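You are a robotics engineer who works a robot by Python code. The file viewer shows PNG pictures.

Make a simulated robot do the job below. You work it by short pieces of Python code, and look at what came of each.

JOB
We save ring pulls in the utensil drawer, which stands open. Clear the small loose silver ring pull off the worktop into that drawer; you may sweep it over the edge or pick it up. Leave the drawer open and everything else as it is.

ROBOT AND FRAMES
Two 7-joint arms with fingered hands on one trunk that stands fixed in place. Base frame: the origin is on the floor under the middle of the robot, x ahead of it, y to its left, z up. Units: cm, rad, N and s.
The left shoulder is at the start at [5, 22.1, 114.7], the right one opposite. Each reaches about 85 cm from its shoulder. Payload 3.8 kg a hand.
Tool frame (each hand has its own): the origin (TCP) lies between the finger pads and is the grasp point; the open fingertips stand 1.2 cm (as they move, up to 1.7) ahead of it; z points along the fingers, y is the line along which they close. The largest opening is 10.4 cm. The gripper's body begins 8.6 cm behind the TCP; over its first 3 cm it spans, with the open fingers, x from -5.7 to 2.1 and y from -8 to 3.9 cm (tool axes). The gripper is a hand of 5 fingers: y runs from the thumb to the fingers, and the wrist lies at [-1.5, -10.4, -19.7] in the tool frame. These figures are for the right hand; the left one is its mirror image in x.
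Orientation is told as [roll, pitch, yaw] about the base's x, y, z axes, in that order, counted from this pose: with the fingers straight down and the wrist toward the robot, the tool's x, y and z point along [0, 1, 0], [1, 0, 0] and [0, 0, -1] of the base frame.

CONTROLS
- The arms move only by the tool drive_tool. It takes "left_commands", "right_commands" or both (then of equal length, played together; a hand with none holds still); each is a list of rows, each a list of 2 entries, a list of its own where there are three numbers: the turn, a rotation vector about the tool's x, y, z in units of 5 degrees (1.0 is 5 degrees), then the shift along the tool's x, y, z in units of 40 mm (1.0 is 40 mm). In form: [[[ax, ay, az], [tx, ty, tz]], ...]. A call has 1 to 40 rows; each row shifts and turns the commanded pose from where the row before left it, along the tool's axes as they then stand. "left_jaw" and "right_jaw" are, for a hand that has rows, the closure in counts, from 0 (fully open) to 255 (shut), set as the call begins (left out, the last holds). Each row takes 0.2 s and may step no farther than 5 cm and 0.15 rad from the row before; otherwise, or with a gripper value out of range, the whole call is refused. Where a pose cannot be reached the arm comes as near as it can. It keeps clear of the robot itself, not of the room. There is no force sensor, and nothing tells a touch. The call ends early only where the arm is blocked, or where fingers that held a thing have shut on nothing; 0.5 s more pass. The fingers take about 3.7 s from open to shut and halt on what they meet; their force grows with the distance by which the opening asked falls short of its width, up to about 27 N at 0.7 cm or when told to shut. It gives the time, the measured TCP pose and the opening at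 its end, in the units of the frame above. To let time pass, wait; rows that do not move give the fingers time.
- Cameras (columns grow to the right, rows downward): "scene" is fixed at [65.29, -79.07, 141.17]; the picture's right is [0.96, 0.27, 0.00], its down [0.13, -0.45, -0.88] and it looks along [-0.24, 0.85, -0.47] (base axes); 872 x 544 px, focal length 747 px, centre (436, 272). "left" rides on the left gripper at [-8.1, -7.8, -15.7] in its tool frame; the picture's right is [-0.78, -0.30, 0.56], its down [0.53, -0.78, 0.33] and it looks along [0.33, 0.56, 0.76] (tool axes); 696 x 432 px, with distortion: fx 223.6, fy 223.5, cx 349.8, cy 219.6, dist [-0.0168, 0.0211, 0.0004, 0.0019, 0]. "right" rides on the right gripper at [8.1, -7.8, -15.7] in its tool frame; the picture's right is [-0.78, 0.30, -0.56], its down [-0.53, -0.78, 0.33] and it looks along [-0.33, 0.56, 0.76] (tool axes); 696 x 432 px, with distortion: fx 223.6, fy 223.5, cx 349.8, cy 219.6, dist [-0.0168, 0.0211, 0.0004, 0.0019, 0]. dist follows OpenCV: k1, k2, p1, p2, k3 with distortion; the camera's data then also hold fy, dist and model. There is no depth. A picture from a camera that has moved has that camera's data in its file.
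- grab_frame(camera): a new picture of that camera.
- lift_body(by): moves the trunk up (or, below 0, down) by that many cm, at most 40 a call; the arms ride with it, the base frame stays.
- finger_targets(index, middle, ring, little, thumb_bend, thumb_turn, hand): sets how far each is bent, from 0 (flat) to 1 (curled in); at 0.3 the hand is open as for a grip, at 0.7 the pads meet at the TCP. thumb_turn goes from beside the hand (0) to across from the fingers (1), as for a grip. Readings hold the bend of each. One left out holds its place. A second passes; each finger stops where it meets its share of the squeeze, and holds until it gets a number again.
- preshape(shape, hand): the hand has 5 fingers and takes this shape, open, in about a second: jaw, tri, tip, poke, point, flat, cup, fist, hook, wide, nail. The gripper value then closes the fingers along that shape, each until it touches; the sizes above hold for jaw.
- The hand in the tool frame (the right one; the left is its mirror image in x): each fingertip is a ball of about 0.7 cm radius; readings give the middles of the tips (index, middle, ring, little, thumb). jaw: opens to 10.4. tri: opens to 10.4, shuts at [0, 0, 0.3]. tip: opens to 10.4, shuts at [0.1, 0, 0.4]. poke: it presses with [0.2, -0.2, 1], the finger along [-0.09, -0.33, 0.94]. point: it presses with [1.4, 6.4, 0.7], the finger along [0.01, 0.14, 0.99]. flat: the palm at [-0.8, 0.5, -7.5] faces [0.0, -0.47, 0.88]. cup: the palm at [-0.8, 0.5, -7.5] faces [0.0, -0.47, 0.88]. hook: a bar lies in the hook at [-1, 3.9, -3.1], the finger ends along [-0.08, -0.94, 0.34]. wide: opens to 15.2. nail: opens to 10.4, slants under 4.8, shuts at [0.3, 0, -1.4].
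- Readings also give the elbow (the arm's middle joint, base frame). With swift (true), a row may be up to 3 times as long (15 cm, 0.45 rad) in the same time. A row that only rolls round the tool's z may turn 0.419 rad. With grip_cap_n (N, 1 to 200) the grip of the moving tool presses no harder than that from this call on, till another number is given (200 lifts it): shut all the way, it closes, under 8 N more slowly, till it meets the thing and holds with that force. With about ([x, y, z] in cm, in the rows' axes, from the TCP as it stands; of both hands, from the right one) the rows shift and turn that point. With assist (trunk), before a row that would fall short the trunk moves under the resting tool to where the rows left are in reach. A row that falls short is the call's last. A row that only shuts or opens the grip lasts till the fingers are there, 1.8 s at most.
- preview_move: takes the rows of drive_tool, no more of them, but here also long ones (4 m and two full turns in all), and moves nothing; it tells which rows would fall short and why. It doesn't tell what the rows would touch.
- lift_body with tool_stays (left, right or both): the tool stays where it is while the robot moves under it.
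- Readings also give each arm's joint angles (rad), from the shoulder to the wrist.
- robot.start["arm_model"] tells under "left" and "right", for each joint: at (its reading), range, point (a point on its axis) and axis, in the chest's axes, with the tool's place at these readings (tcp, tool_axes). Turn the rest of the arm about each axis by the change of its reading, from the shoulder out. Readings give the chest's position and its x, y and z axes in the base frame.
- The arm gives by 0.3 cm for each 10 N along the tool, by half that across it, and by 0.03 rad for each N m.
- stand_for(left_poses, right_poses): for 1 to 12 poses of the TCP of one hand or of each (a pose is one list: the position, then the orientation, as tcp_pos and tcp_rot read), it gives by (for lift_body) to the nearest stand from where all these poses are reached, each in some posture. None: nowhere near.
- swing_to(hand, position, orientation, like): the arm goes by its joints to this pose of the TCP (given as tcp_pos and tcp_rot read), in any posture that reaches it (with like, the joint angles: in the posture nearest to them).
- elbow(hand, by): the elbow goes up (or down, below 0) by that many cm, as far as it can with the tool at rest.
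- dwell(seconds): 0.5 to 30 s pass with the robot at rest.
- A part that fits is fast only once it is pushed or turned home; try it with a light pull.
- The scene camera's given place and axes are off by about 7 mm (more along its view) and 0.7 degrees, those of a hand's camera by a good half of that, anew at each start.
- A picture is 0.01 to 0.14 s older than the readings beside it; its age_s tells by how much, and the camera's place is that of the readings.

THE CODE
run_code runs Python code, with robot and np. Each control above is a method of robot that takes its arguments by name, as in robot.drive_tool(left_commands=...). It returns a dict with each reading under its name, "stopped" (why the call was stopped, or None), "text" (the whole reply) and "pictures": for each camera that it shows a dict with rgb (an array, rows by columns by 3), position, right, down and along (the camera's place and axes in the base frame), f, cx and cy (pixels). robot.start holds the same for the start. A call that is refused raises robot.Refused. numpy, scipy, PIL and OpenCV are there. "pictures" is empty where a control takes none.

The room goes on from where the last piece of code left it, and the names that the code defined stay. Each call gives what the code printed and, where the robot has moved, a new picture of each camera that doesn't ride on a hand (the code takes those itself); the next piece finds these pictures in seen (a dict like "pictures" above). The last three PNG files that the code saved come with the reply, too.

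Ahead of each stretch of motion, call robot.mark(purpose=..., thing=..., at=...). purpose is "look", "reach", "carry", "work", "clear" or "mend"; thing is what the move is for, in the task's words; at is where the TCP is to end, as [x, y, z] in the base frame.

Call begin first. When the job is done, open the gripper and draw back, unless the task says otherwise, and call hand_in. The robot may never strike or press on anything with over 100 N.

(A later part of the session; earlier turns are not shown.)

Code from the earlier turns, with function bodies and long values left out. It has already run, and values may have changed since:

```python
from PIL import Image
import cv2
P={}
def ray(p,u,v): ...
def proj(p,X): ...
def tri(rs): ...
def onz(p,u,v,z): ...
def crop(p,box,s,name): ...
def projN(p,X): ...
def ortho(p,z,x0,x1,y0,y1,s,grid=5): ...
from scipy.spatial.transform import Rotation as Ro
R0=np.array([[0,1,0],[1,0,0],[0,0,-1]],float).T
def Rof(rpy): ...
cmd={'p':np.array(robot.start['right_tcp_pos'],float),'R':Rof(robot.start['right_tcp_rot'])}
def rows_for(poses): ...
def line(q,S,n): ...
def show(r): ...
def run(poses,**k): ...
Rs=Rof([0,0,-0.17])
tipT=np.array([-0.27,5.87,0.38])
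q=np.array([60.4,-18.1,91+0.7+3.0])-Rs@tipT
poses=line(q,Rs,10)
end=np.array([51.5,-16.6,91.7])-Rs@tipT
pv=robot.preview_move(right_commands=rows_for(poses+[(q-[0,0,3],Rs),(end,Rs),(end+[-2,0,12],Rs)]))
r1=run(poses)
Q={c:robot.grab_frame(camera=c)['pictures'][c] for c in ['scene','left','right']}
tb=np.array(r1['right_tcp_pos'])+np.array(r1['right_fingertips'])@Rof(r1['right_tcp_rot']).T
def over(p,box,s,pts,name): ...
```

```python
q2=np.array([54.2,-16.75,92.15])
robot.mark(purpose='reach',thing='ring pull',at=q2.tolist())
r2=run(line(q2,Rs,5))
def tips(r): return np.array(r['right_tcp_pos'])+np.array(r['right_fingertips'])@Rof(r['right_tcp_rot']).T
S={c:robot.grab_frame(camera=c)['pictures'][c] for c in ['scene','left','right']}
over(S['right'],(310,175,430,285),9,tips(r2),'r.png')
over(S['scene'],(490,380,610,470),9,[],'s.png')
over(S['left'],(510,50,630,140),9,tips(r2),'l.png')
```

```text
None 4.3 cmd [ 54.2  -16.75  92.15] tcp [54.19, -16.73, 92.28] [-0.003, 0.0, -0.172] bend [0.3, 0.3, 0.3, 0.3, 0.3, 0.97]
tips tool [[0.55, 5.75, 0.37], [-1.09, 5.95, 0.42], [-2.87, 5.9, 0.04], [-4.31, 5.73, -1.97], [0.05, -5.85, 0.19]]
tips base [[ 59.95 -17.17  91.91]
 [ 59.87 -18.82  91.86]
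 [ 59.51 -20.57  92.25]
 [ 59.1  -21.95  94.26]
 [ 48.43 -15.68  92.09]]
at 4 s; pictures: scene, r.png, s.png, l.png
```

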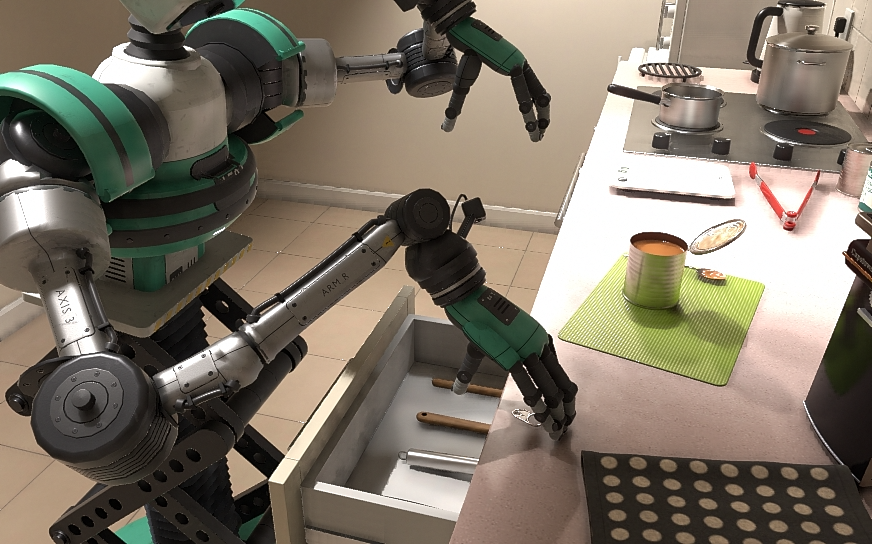

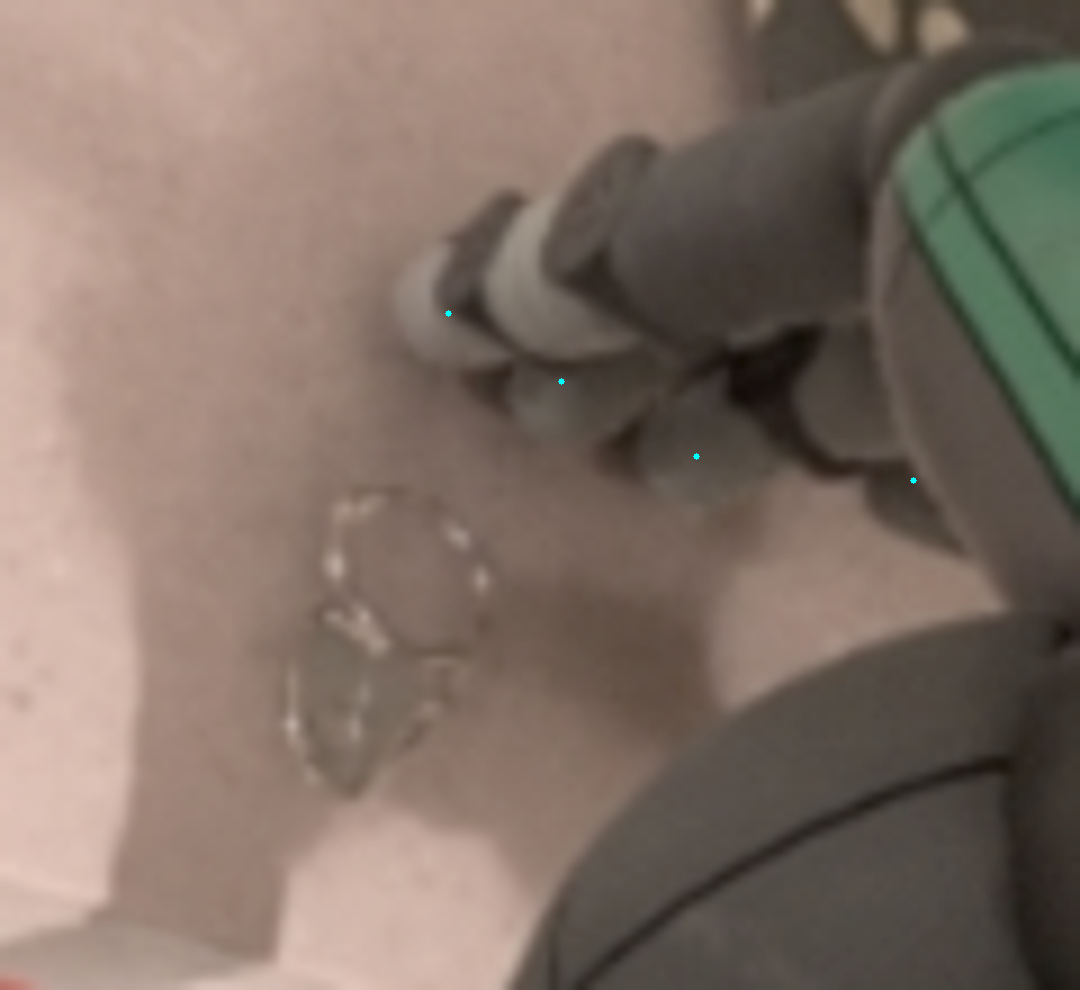

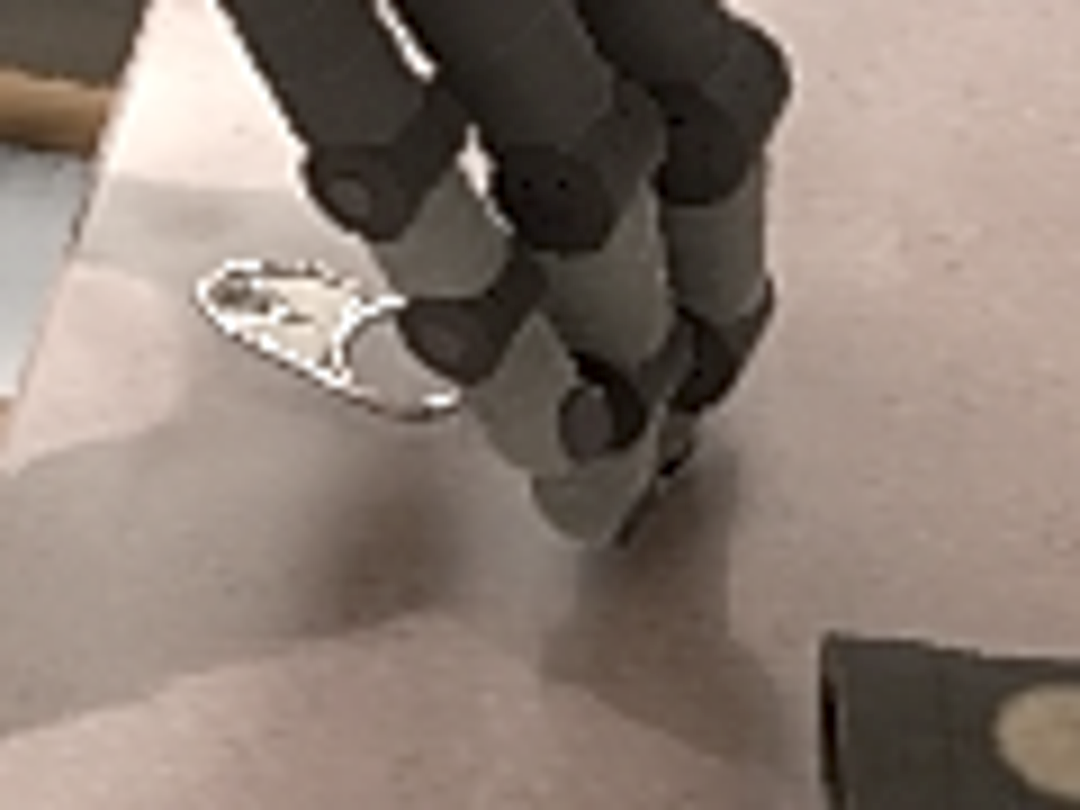

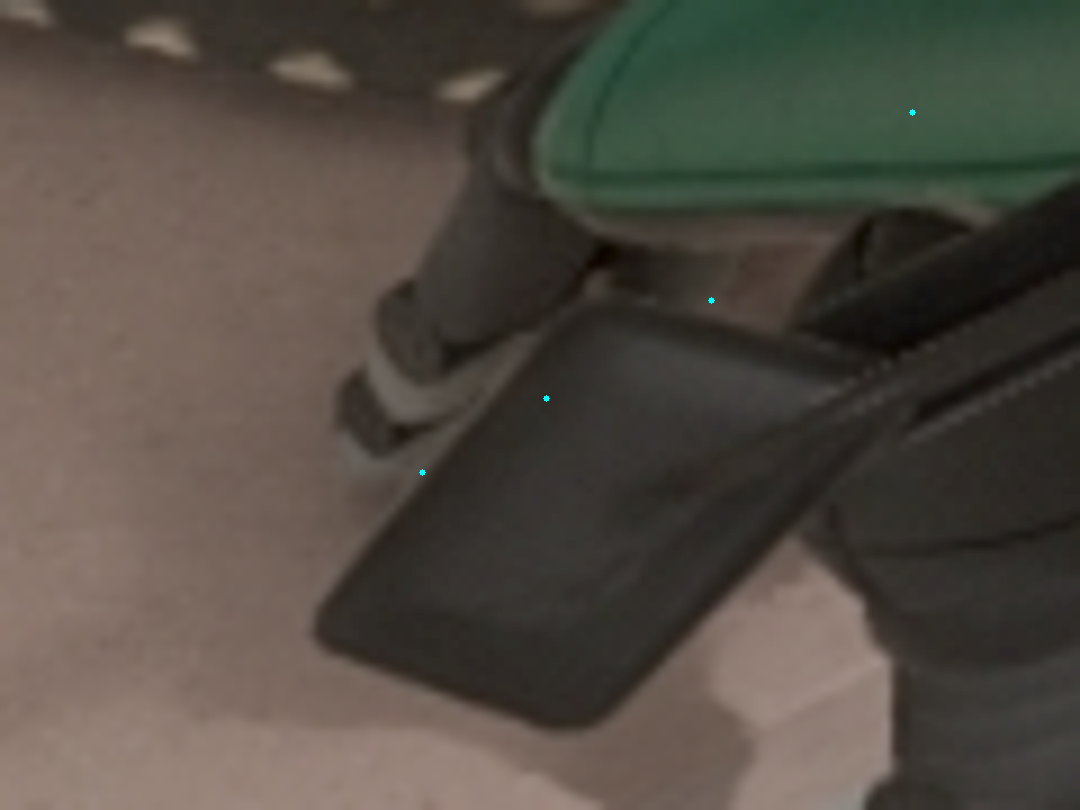

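```python
print(proj(S['scene'],tips(r2)[2]), (585/9+490-.5,490/9+380-.5))
print(tri([ray(S['scene'],520.2,421.2),ray(S['right'],355.06,237.8)]))
print(tri([ray(S['scene'],520.2,421.2),ray(Q['right'],290+293/6-.5,180+427/6-.5)]))
print(tri([ray(P['right'],215+515/12-.5,120+318/12-.5),ray(S['right'],355.06,237.8)]))
o=ortho(S['right'],91.1,50,64,-25,-11,60,grid=1)
for t in tips(r2)[:3]: cv2.circle(o,(int((-11-t[1])*60),int((64-t[0])*60)),25,(255,255,0),1)
Image.fromarray(o).save('o.png')
```

```text
[539.96 435.65] (554.5, 433.94444444444446)
(array([ 57.12, -17.63,  91.25]), [0.05, 0.05])
(array([ 57.06, -17.59,  91.18]), [0.01, 0.01])
(array([ 57.15, -17.63,  91.18]), [0.06, 0.06])
at 4 s; pictures: o.png
```

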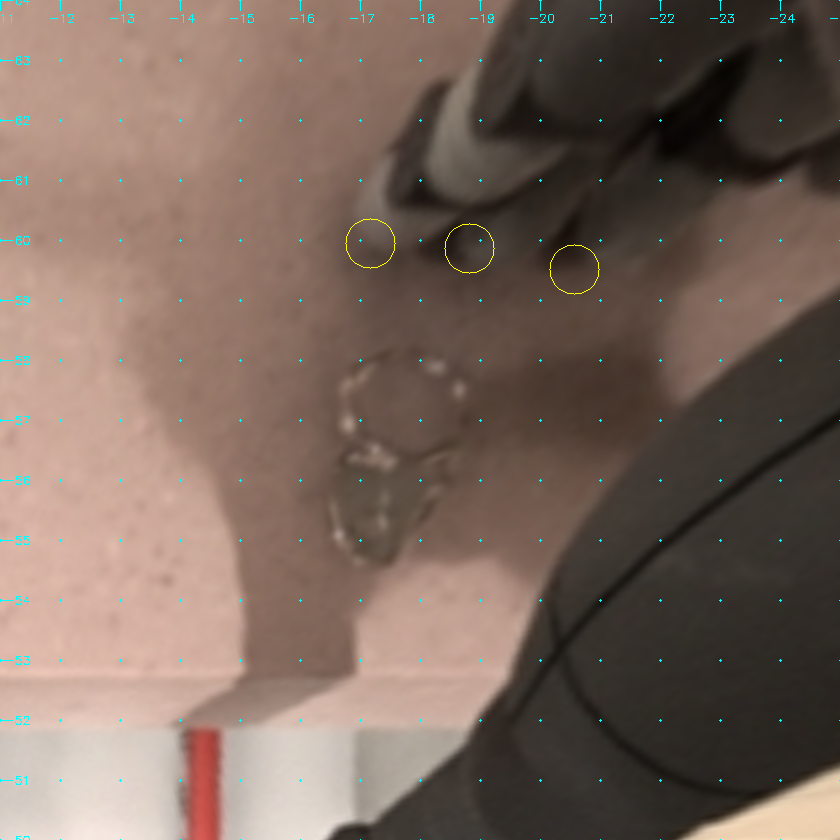

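```python
def sw(d,z=91.95): return (np.array([54.2-d,-16.75+0.15*d,z]),Rs)
robot.mark(purpose='work',thing='ring pull',at=sw(8.8)[0].tolist())
r3=run([sw(0.2,92.02),sw(0.6),sw(1.1),sw(1.7),sw(2.3),sw(2.9)])
T={c:robot.grab_frame(camera=c)['pictures'][c] for c in ['scene','right']}
over(T['right'],(310,175,430,285),9,tips(r3),'r.png')
over(T['scene'],(470,380,590,470),9,[],'s.png')
o=ortho(T['right'],91.1,50,64,-25,-11,60,grid=1)
for t in tips(r3)[:3]: cv2.circle(o,(int((-11-t[1])*60),int((64-t[0])*60)),25,(255,255,0),1)
Image.fromarray(o).save('o.png')
```

```text
None 5.9 cmd [ 51.3  -16.32  91.95] tcp [51.41, -16.3, 92.11] [-0.002, -0.009, -0.173] bend [0.3, 0.29, 0.3, 0.3, 0.3, 0.97]
tips tool [[0.55, 5.75, 0.37], [-1.09, 6.04, 0.35], [-2.87, 5.9, 0.04], [-4.31, 5.73, -1.97], [0.05, -5.85, 0.19]]
tips base [[ 57.17 -16.75  91.79]
 [ 57.17 -18.41  91.82]
 [ 56.73 -20.14  92.13]
 [ 56.3  -21.53  94.14]
 [ 45.66 -15.24  91.87]]
at 6 s; pictures: scene, r.png, s.png, o.png
```

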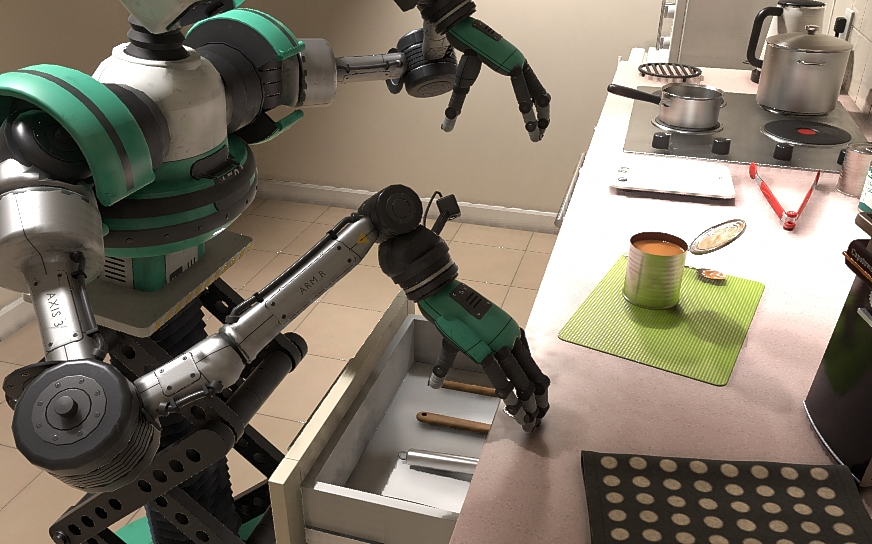

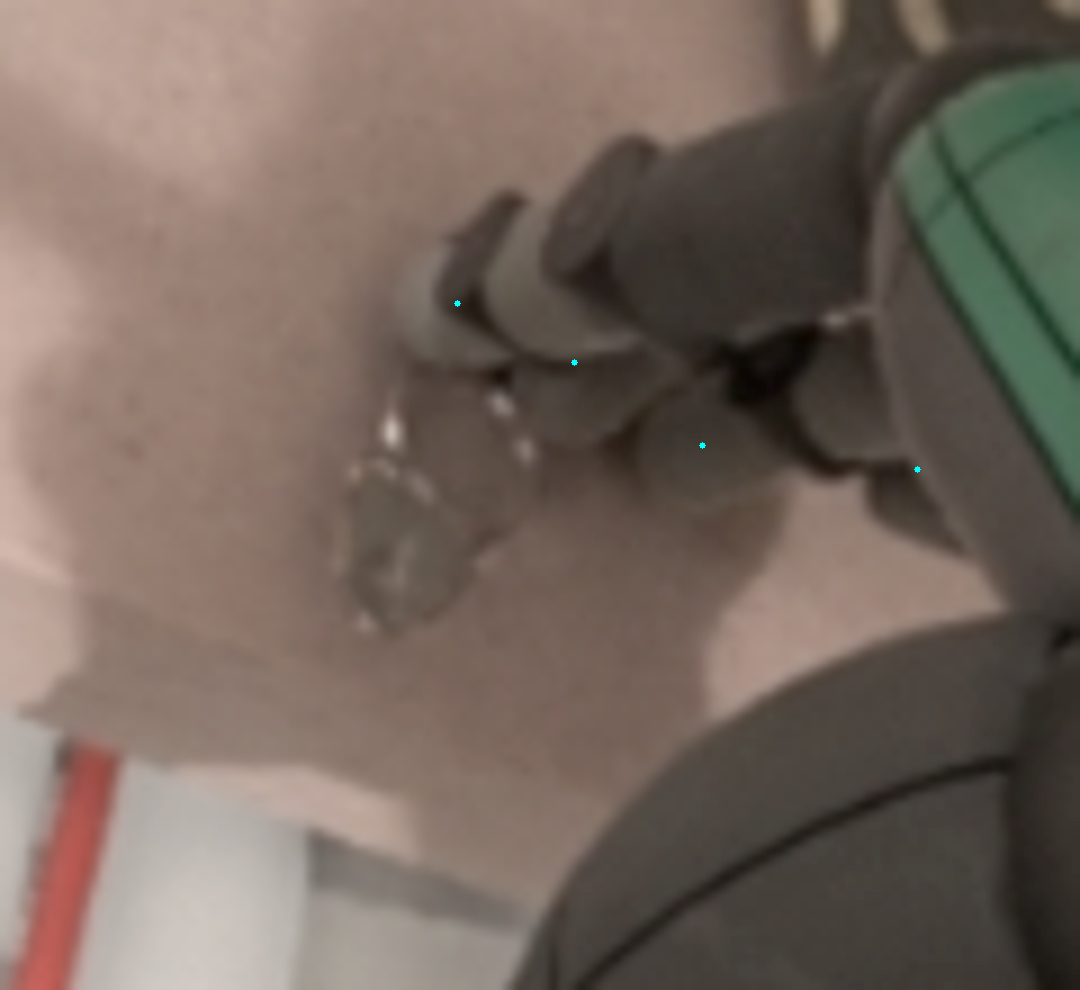

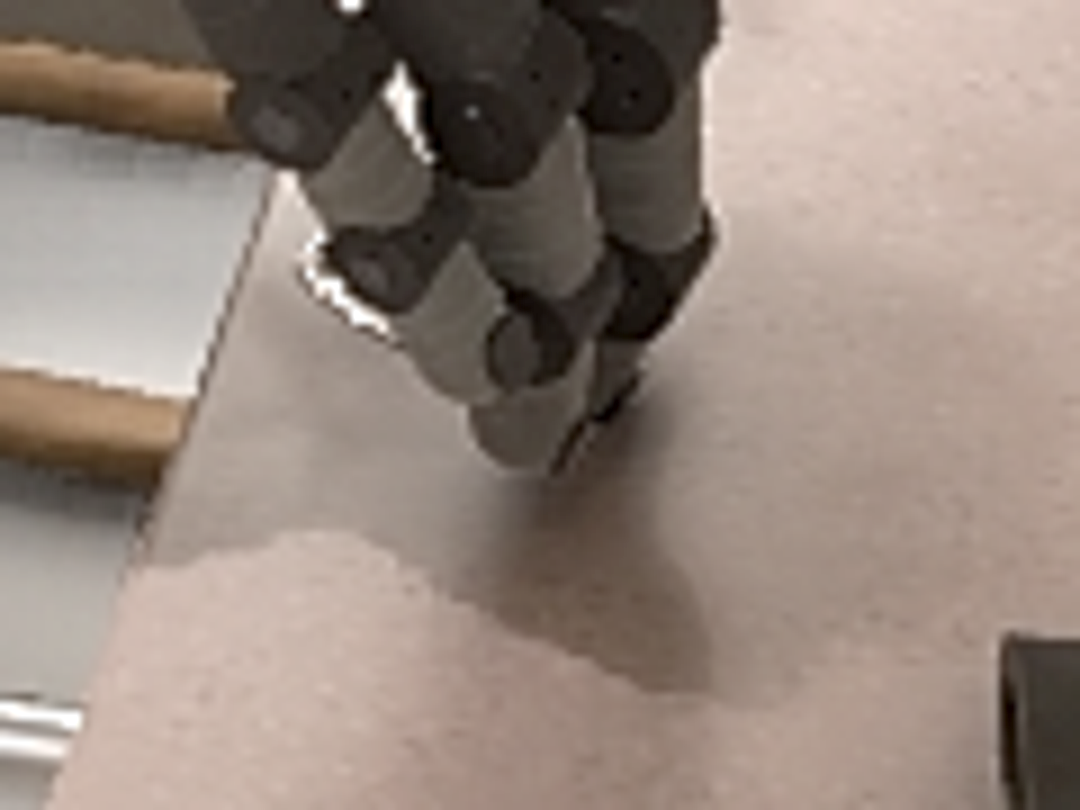

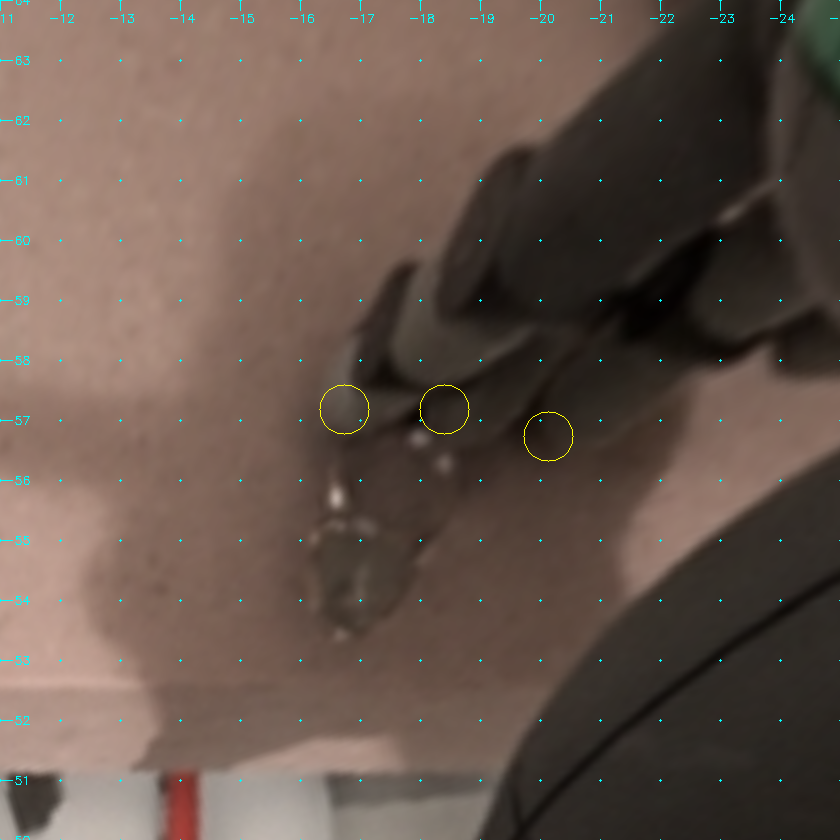

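```python
robot.mark(purpose='work',thing='ring pull',at=sw(8.6)[0].tolist())
r4=run([sw(d) for d in [3.4,4.1,4.8,5.5,6.2,6.9,7.6,8.2,8.6]])
U={c:robot.grab_frame(camera=c)['pictures'][c] for c in ['scene','left','right']}
crop(U['right'],(0,0,696,432),2,'r.png');crop(U['left'],(460,60,696,300),4,'l.png')
crop(U['scene'],(330,340,600,544),4,'s.png')
```

```text
None 8.2 cmd [ 45.6  -15.46  91.95] tcp [45.52, -15.45, 91.81] [-0.002, 0.001, -0.172] bend [0.3, 0.3, 0.3, 0.3, 0.3, 0.97]
tips tool [[0.55, 5.92, 0.35], [-1.08, 5.9, 0.45], [-2.87, 5.9, 0.04], [-4.31, 5.73, -1.97], [0.05, -5.85, 0.19]]
tips base [[ 51.45 -15.92  91.45]
 [ 51.15 -17.52  91.36]
 [ 50.84 -19.29  91.77]
 [ 50.43 -20.67  93.78]
 [ 39.76 -14.4   91.63]]
at 9 s; pictures: scene, r.png, l.png, s.png
```

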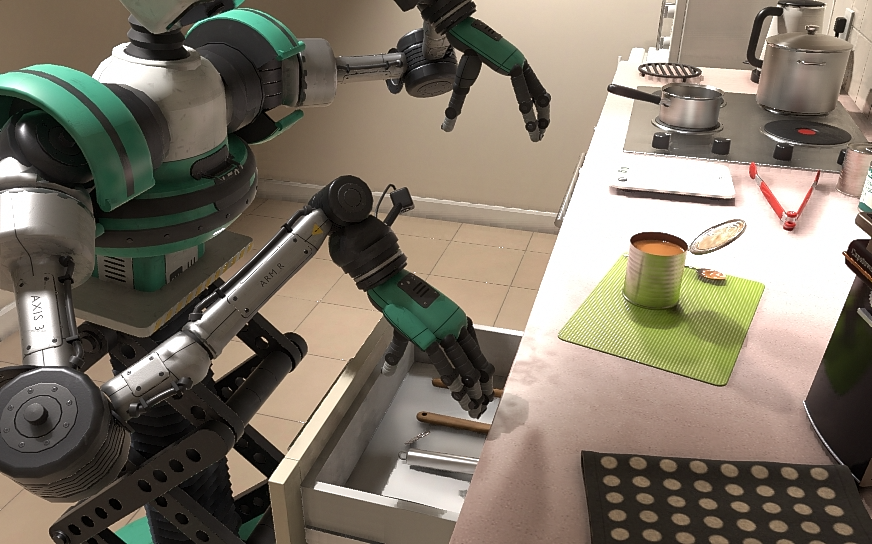

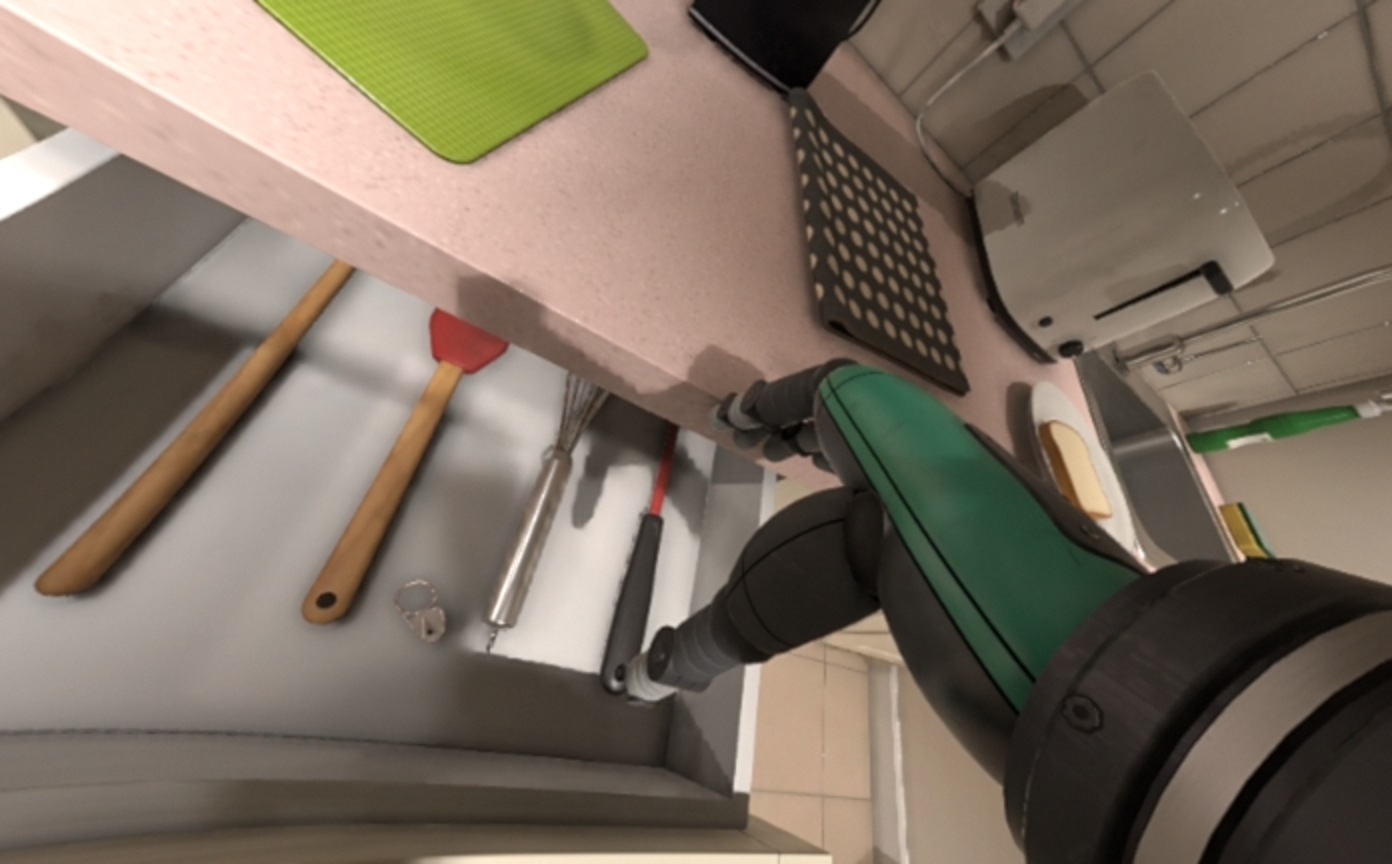

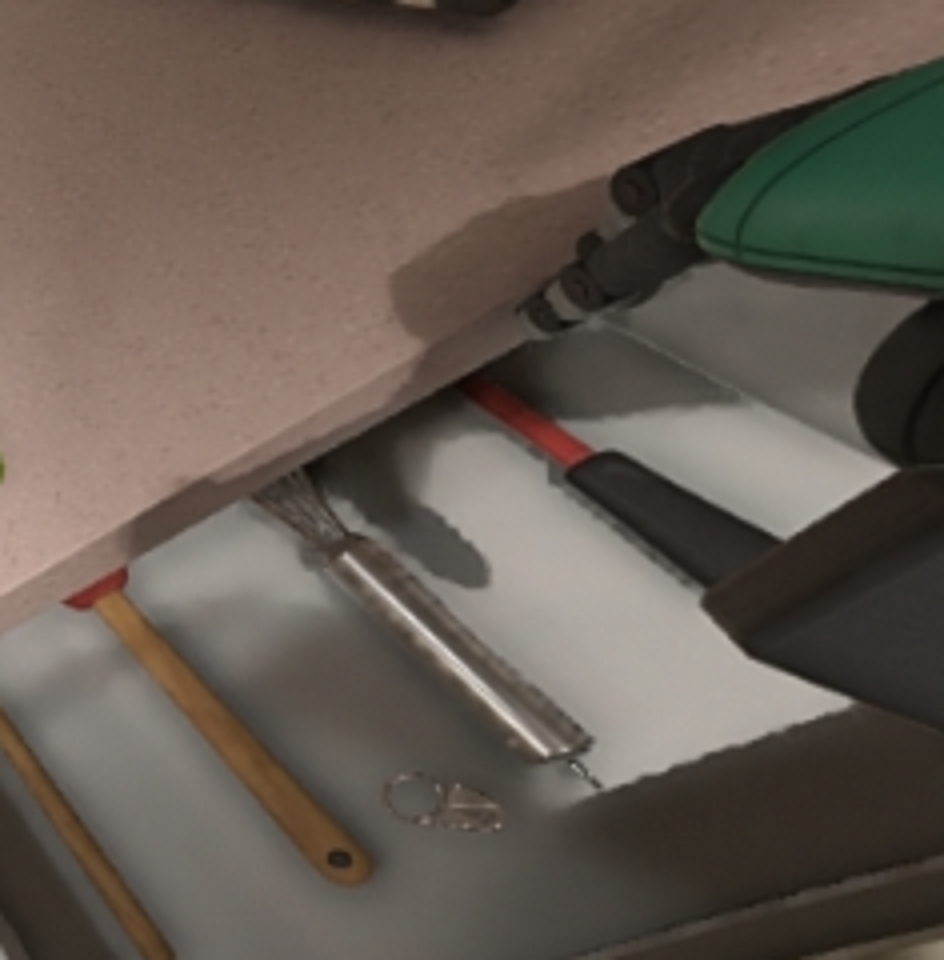

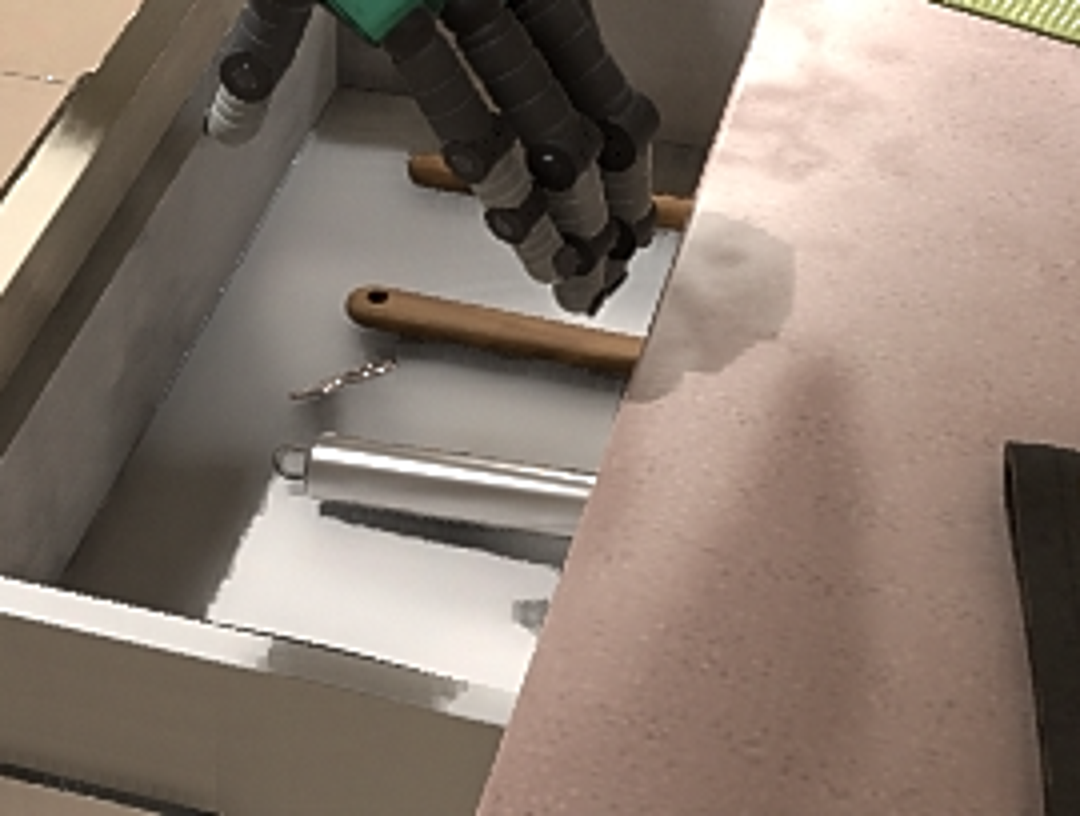

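```python
q5=np.array([43.0,-18.0,105.0])
robot.mark(purpose='clear',thing='ring pull',at=q5.tolist())
r5=run(line(q5,Rs,7))
V={c:robot.grab_frame(camera=c)['pictures'][c] for c in ['scene','left','right']}
crop(V['right'],(0,0,696,432),2,'r.png');crop(V['left'],(520,210,640,300),8,'l.png')
crop(V['scene'],(370,400,490,490),8,'s.png')
print(tri([ray(U['right'],210,305),ray(U['left'],460+442/4,60+803/4),ray(U['scene'],330+345/4-15.5,340+380/4+1.5)]))
```

```text
None 10.5 cmd [ 43. -18. 105.] tcp [43.16, -18.09, 104.97] [-0.002, 0.001, -0.172] bend [0.3, 0.3, 0.3, 0.3, 0.3, 0.97]
tips tool [[0.55, 5.92, 0.35], [-1.08, 5.9, 0.45], [-2.87, 5.9, 0.04], [-4.31, 5.73, -1.97], [0.05, -5.85, 0.19]]
tips base [[ 49.09 -18.56 104.61]
 [ 48.79 -20.16 104.52]
 [ 48.48 -21.93 104.93]
 [ 48.07 -23.31 106.94]
 [ 37.4  -17.04 104.79]]
(array([40.93, -7.71, 77.45]), [0.24, 0.65, 0.44])
at 10 s; pictures: scene, r.png, l.png, s.png
```

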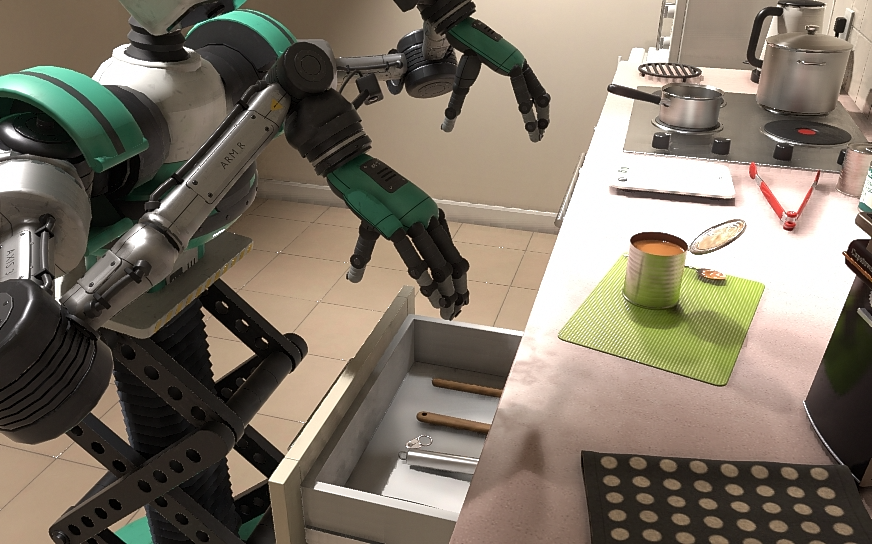

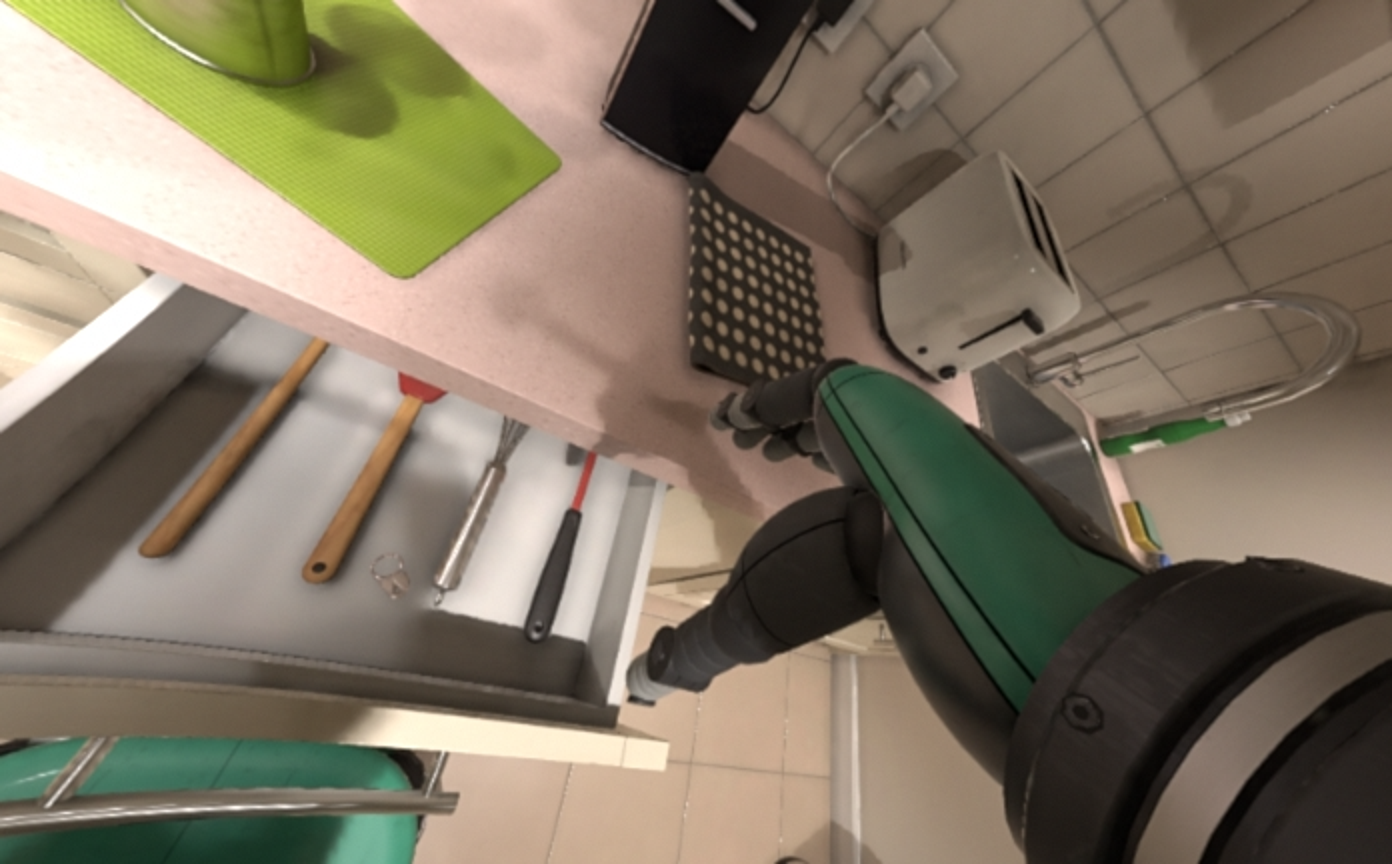

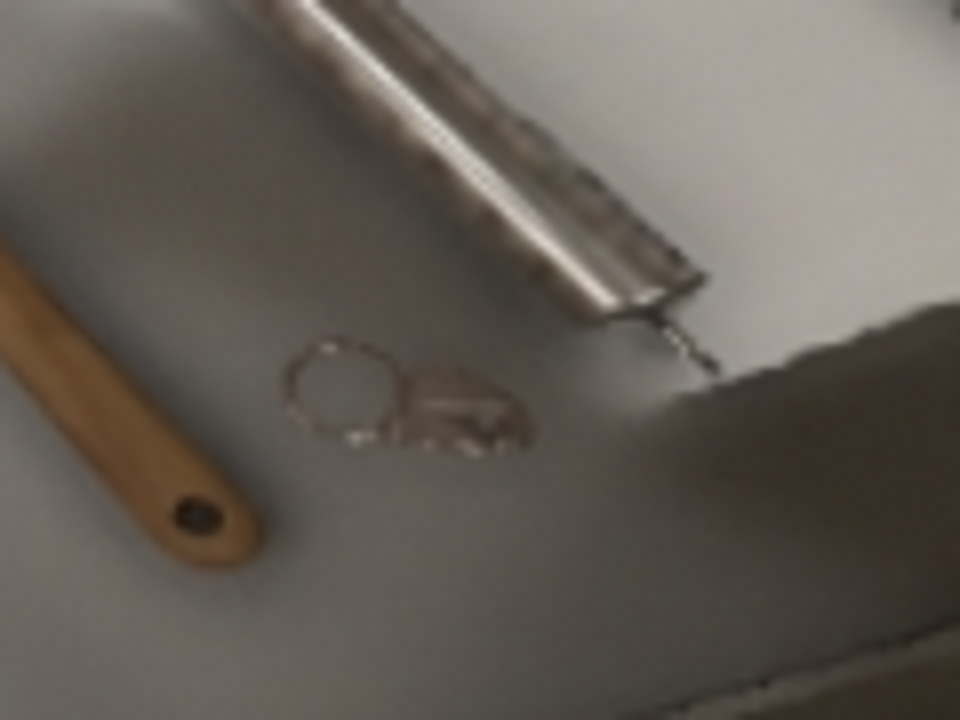

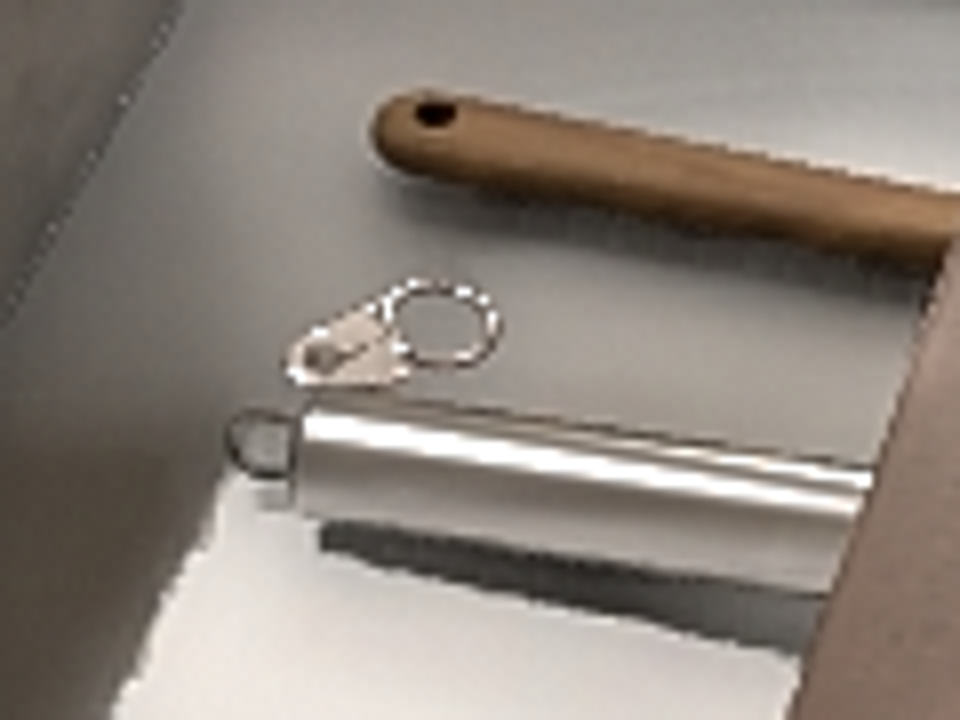

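Request:
hand_in()

```text
Handed in.
```

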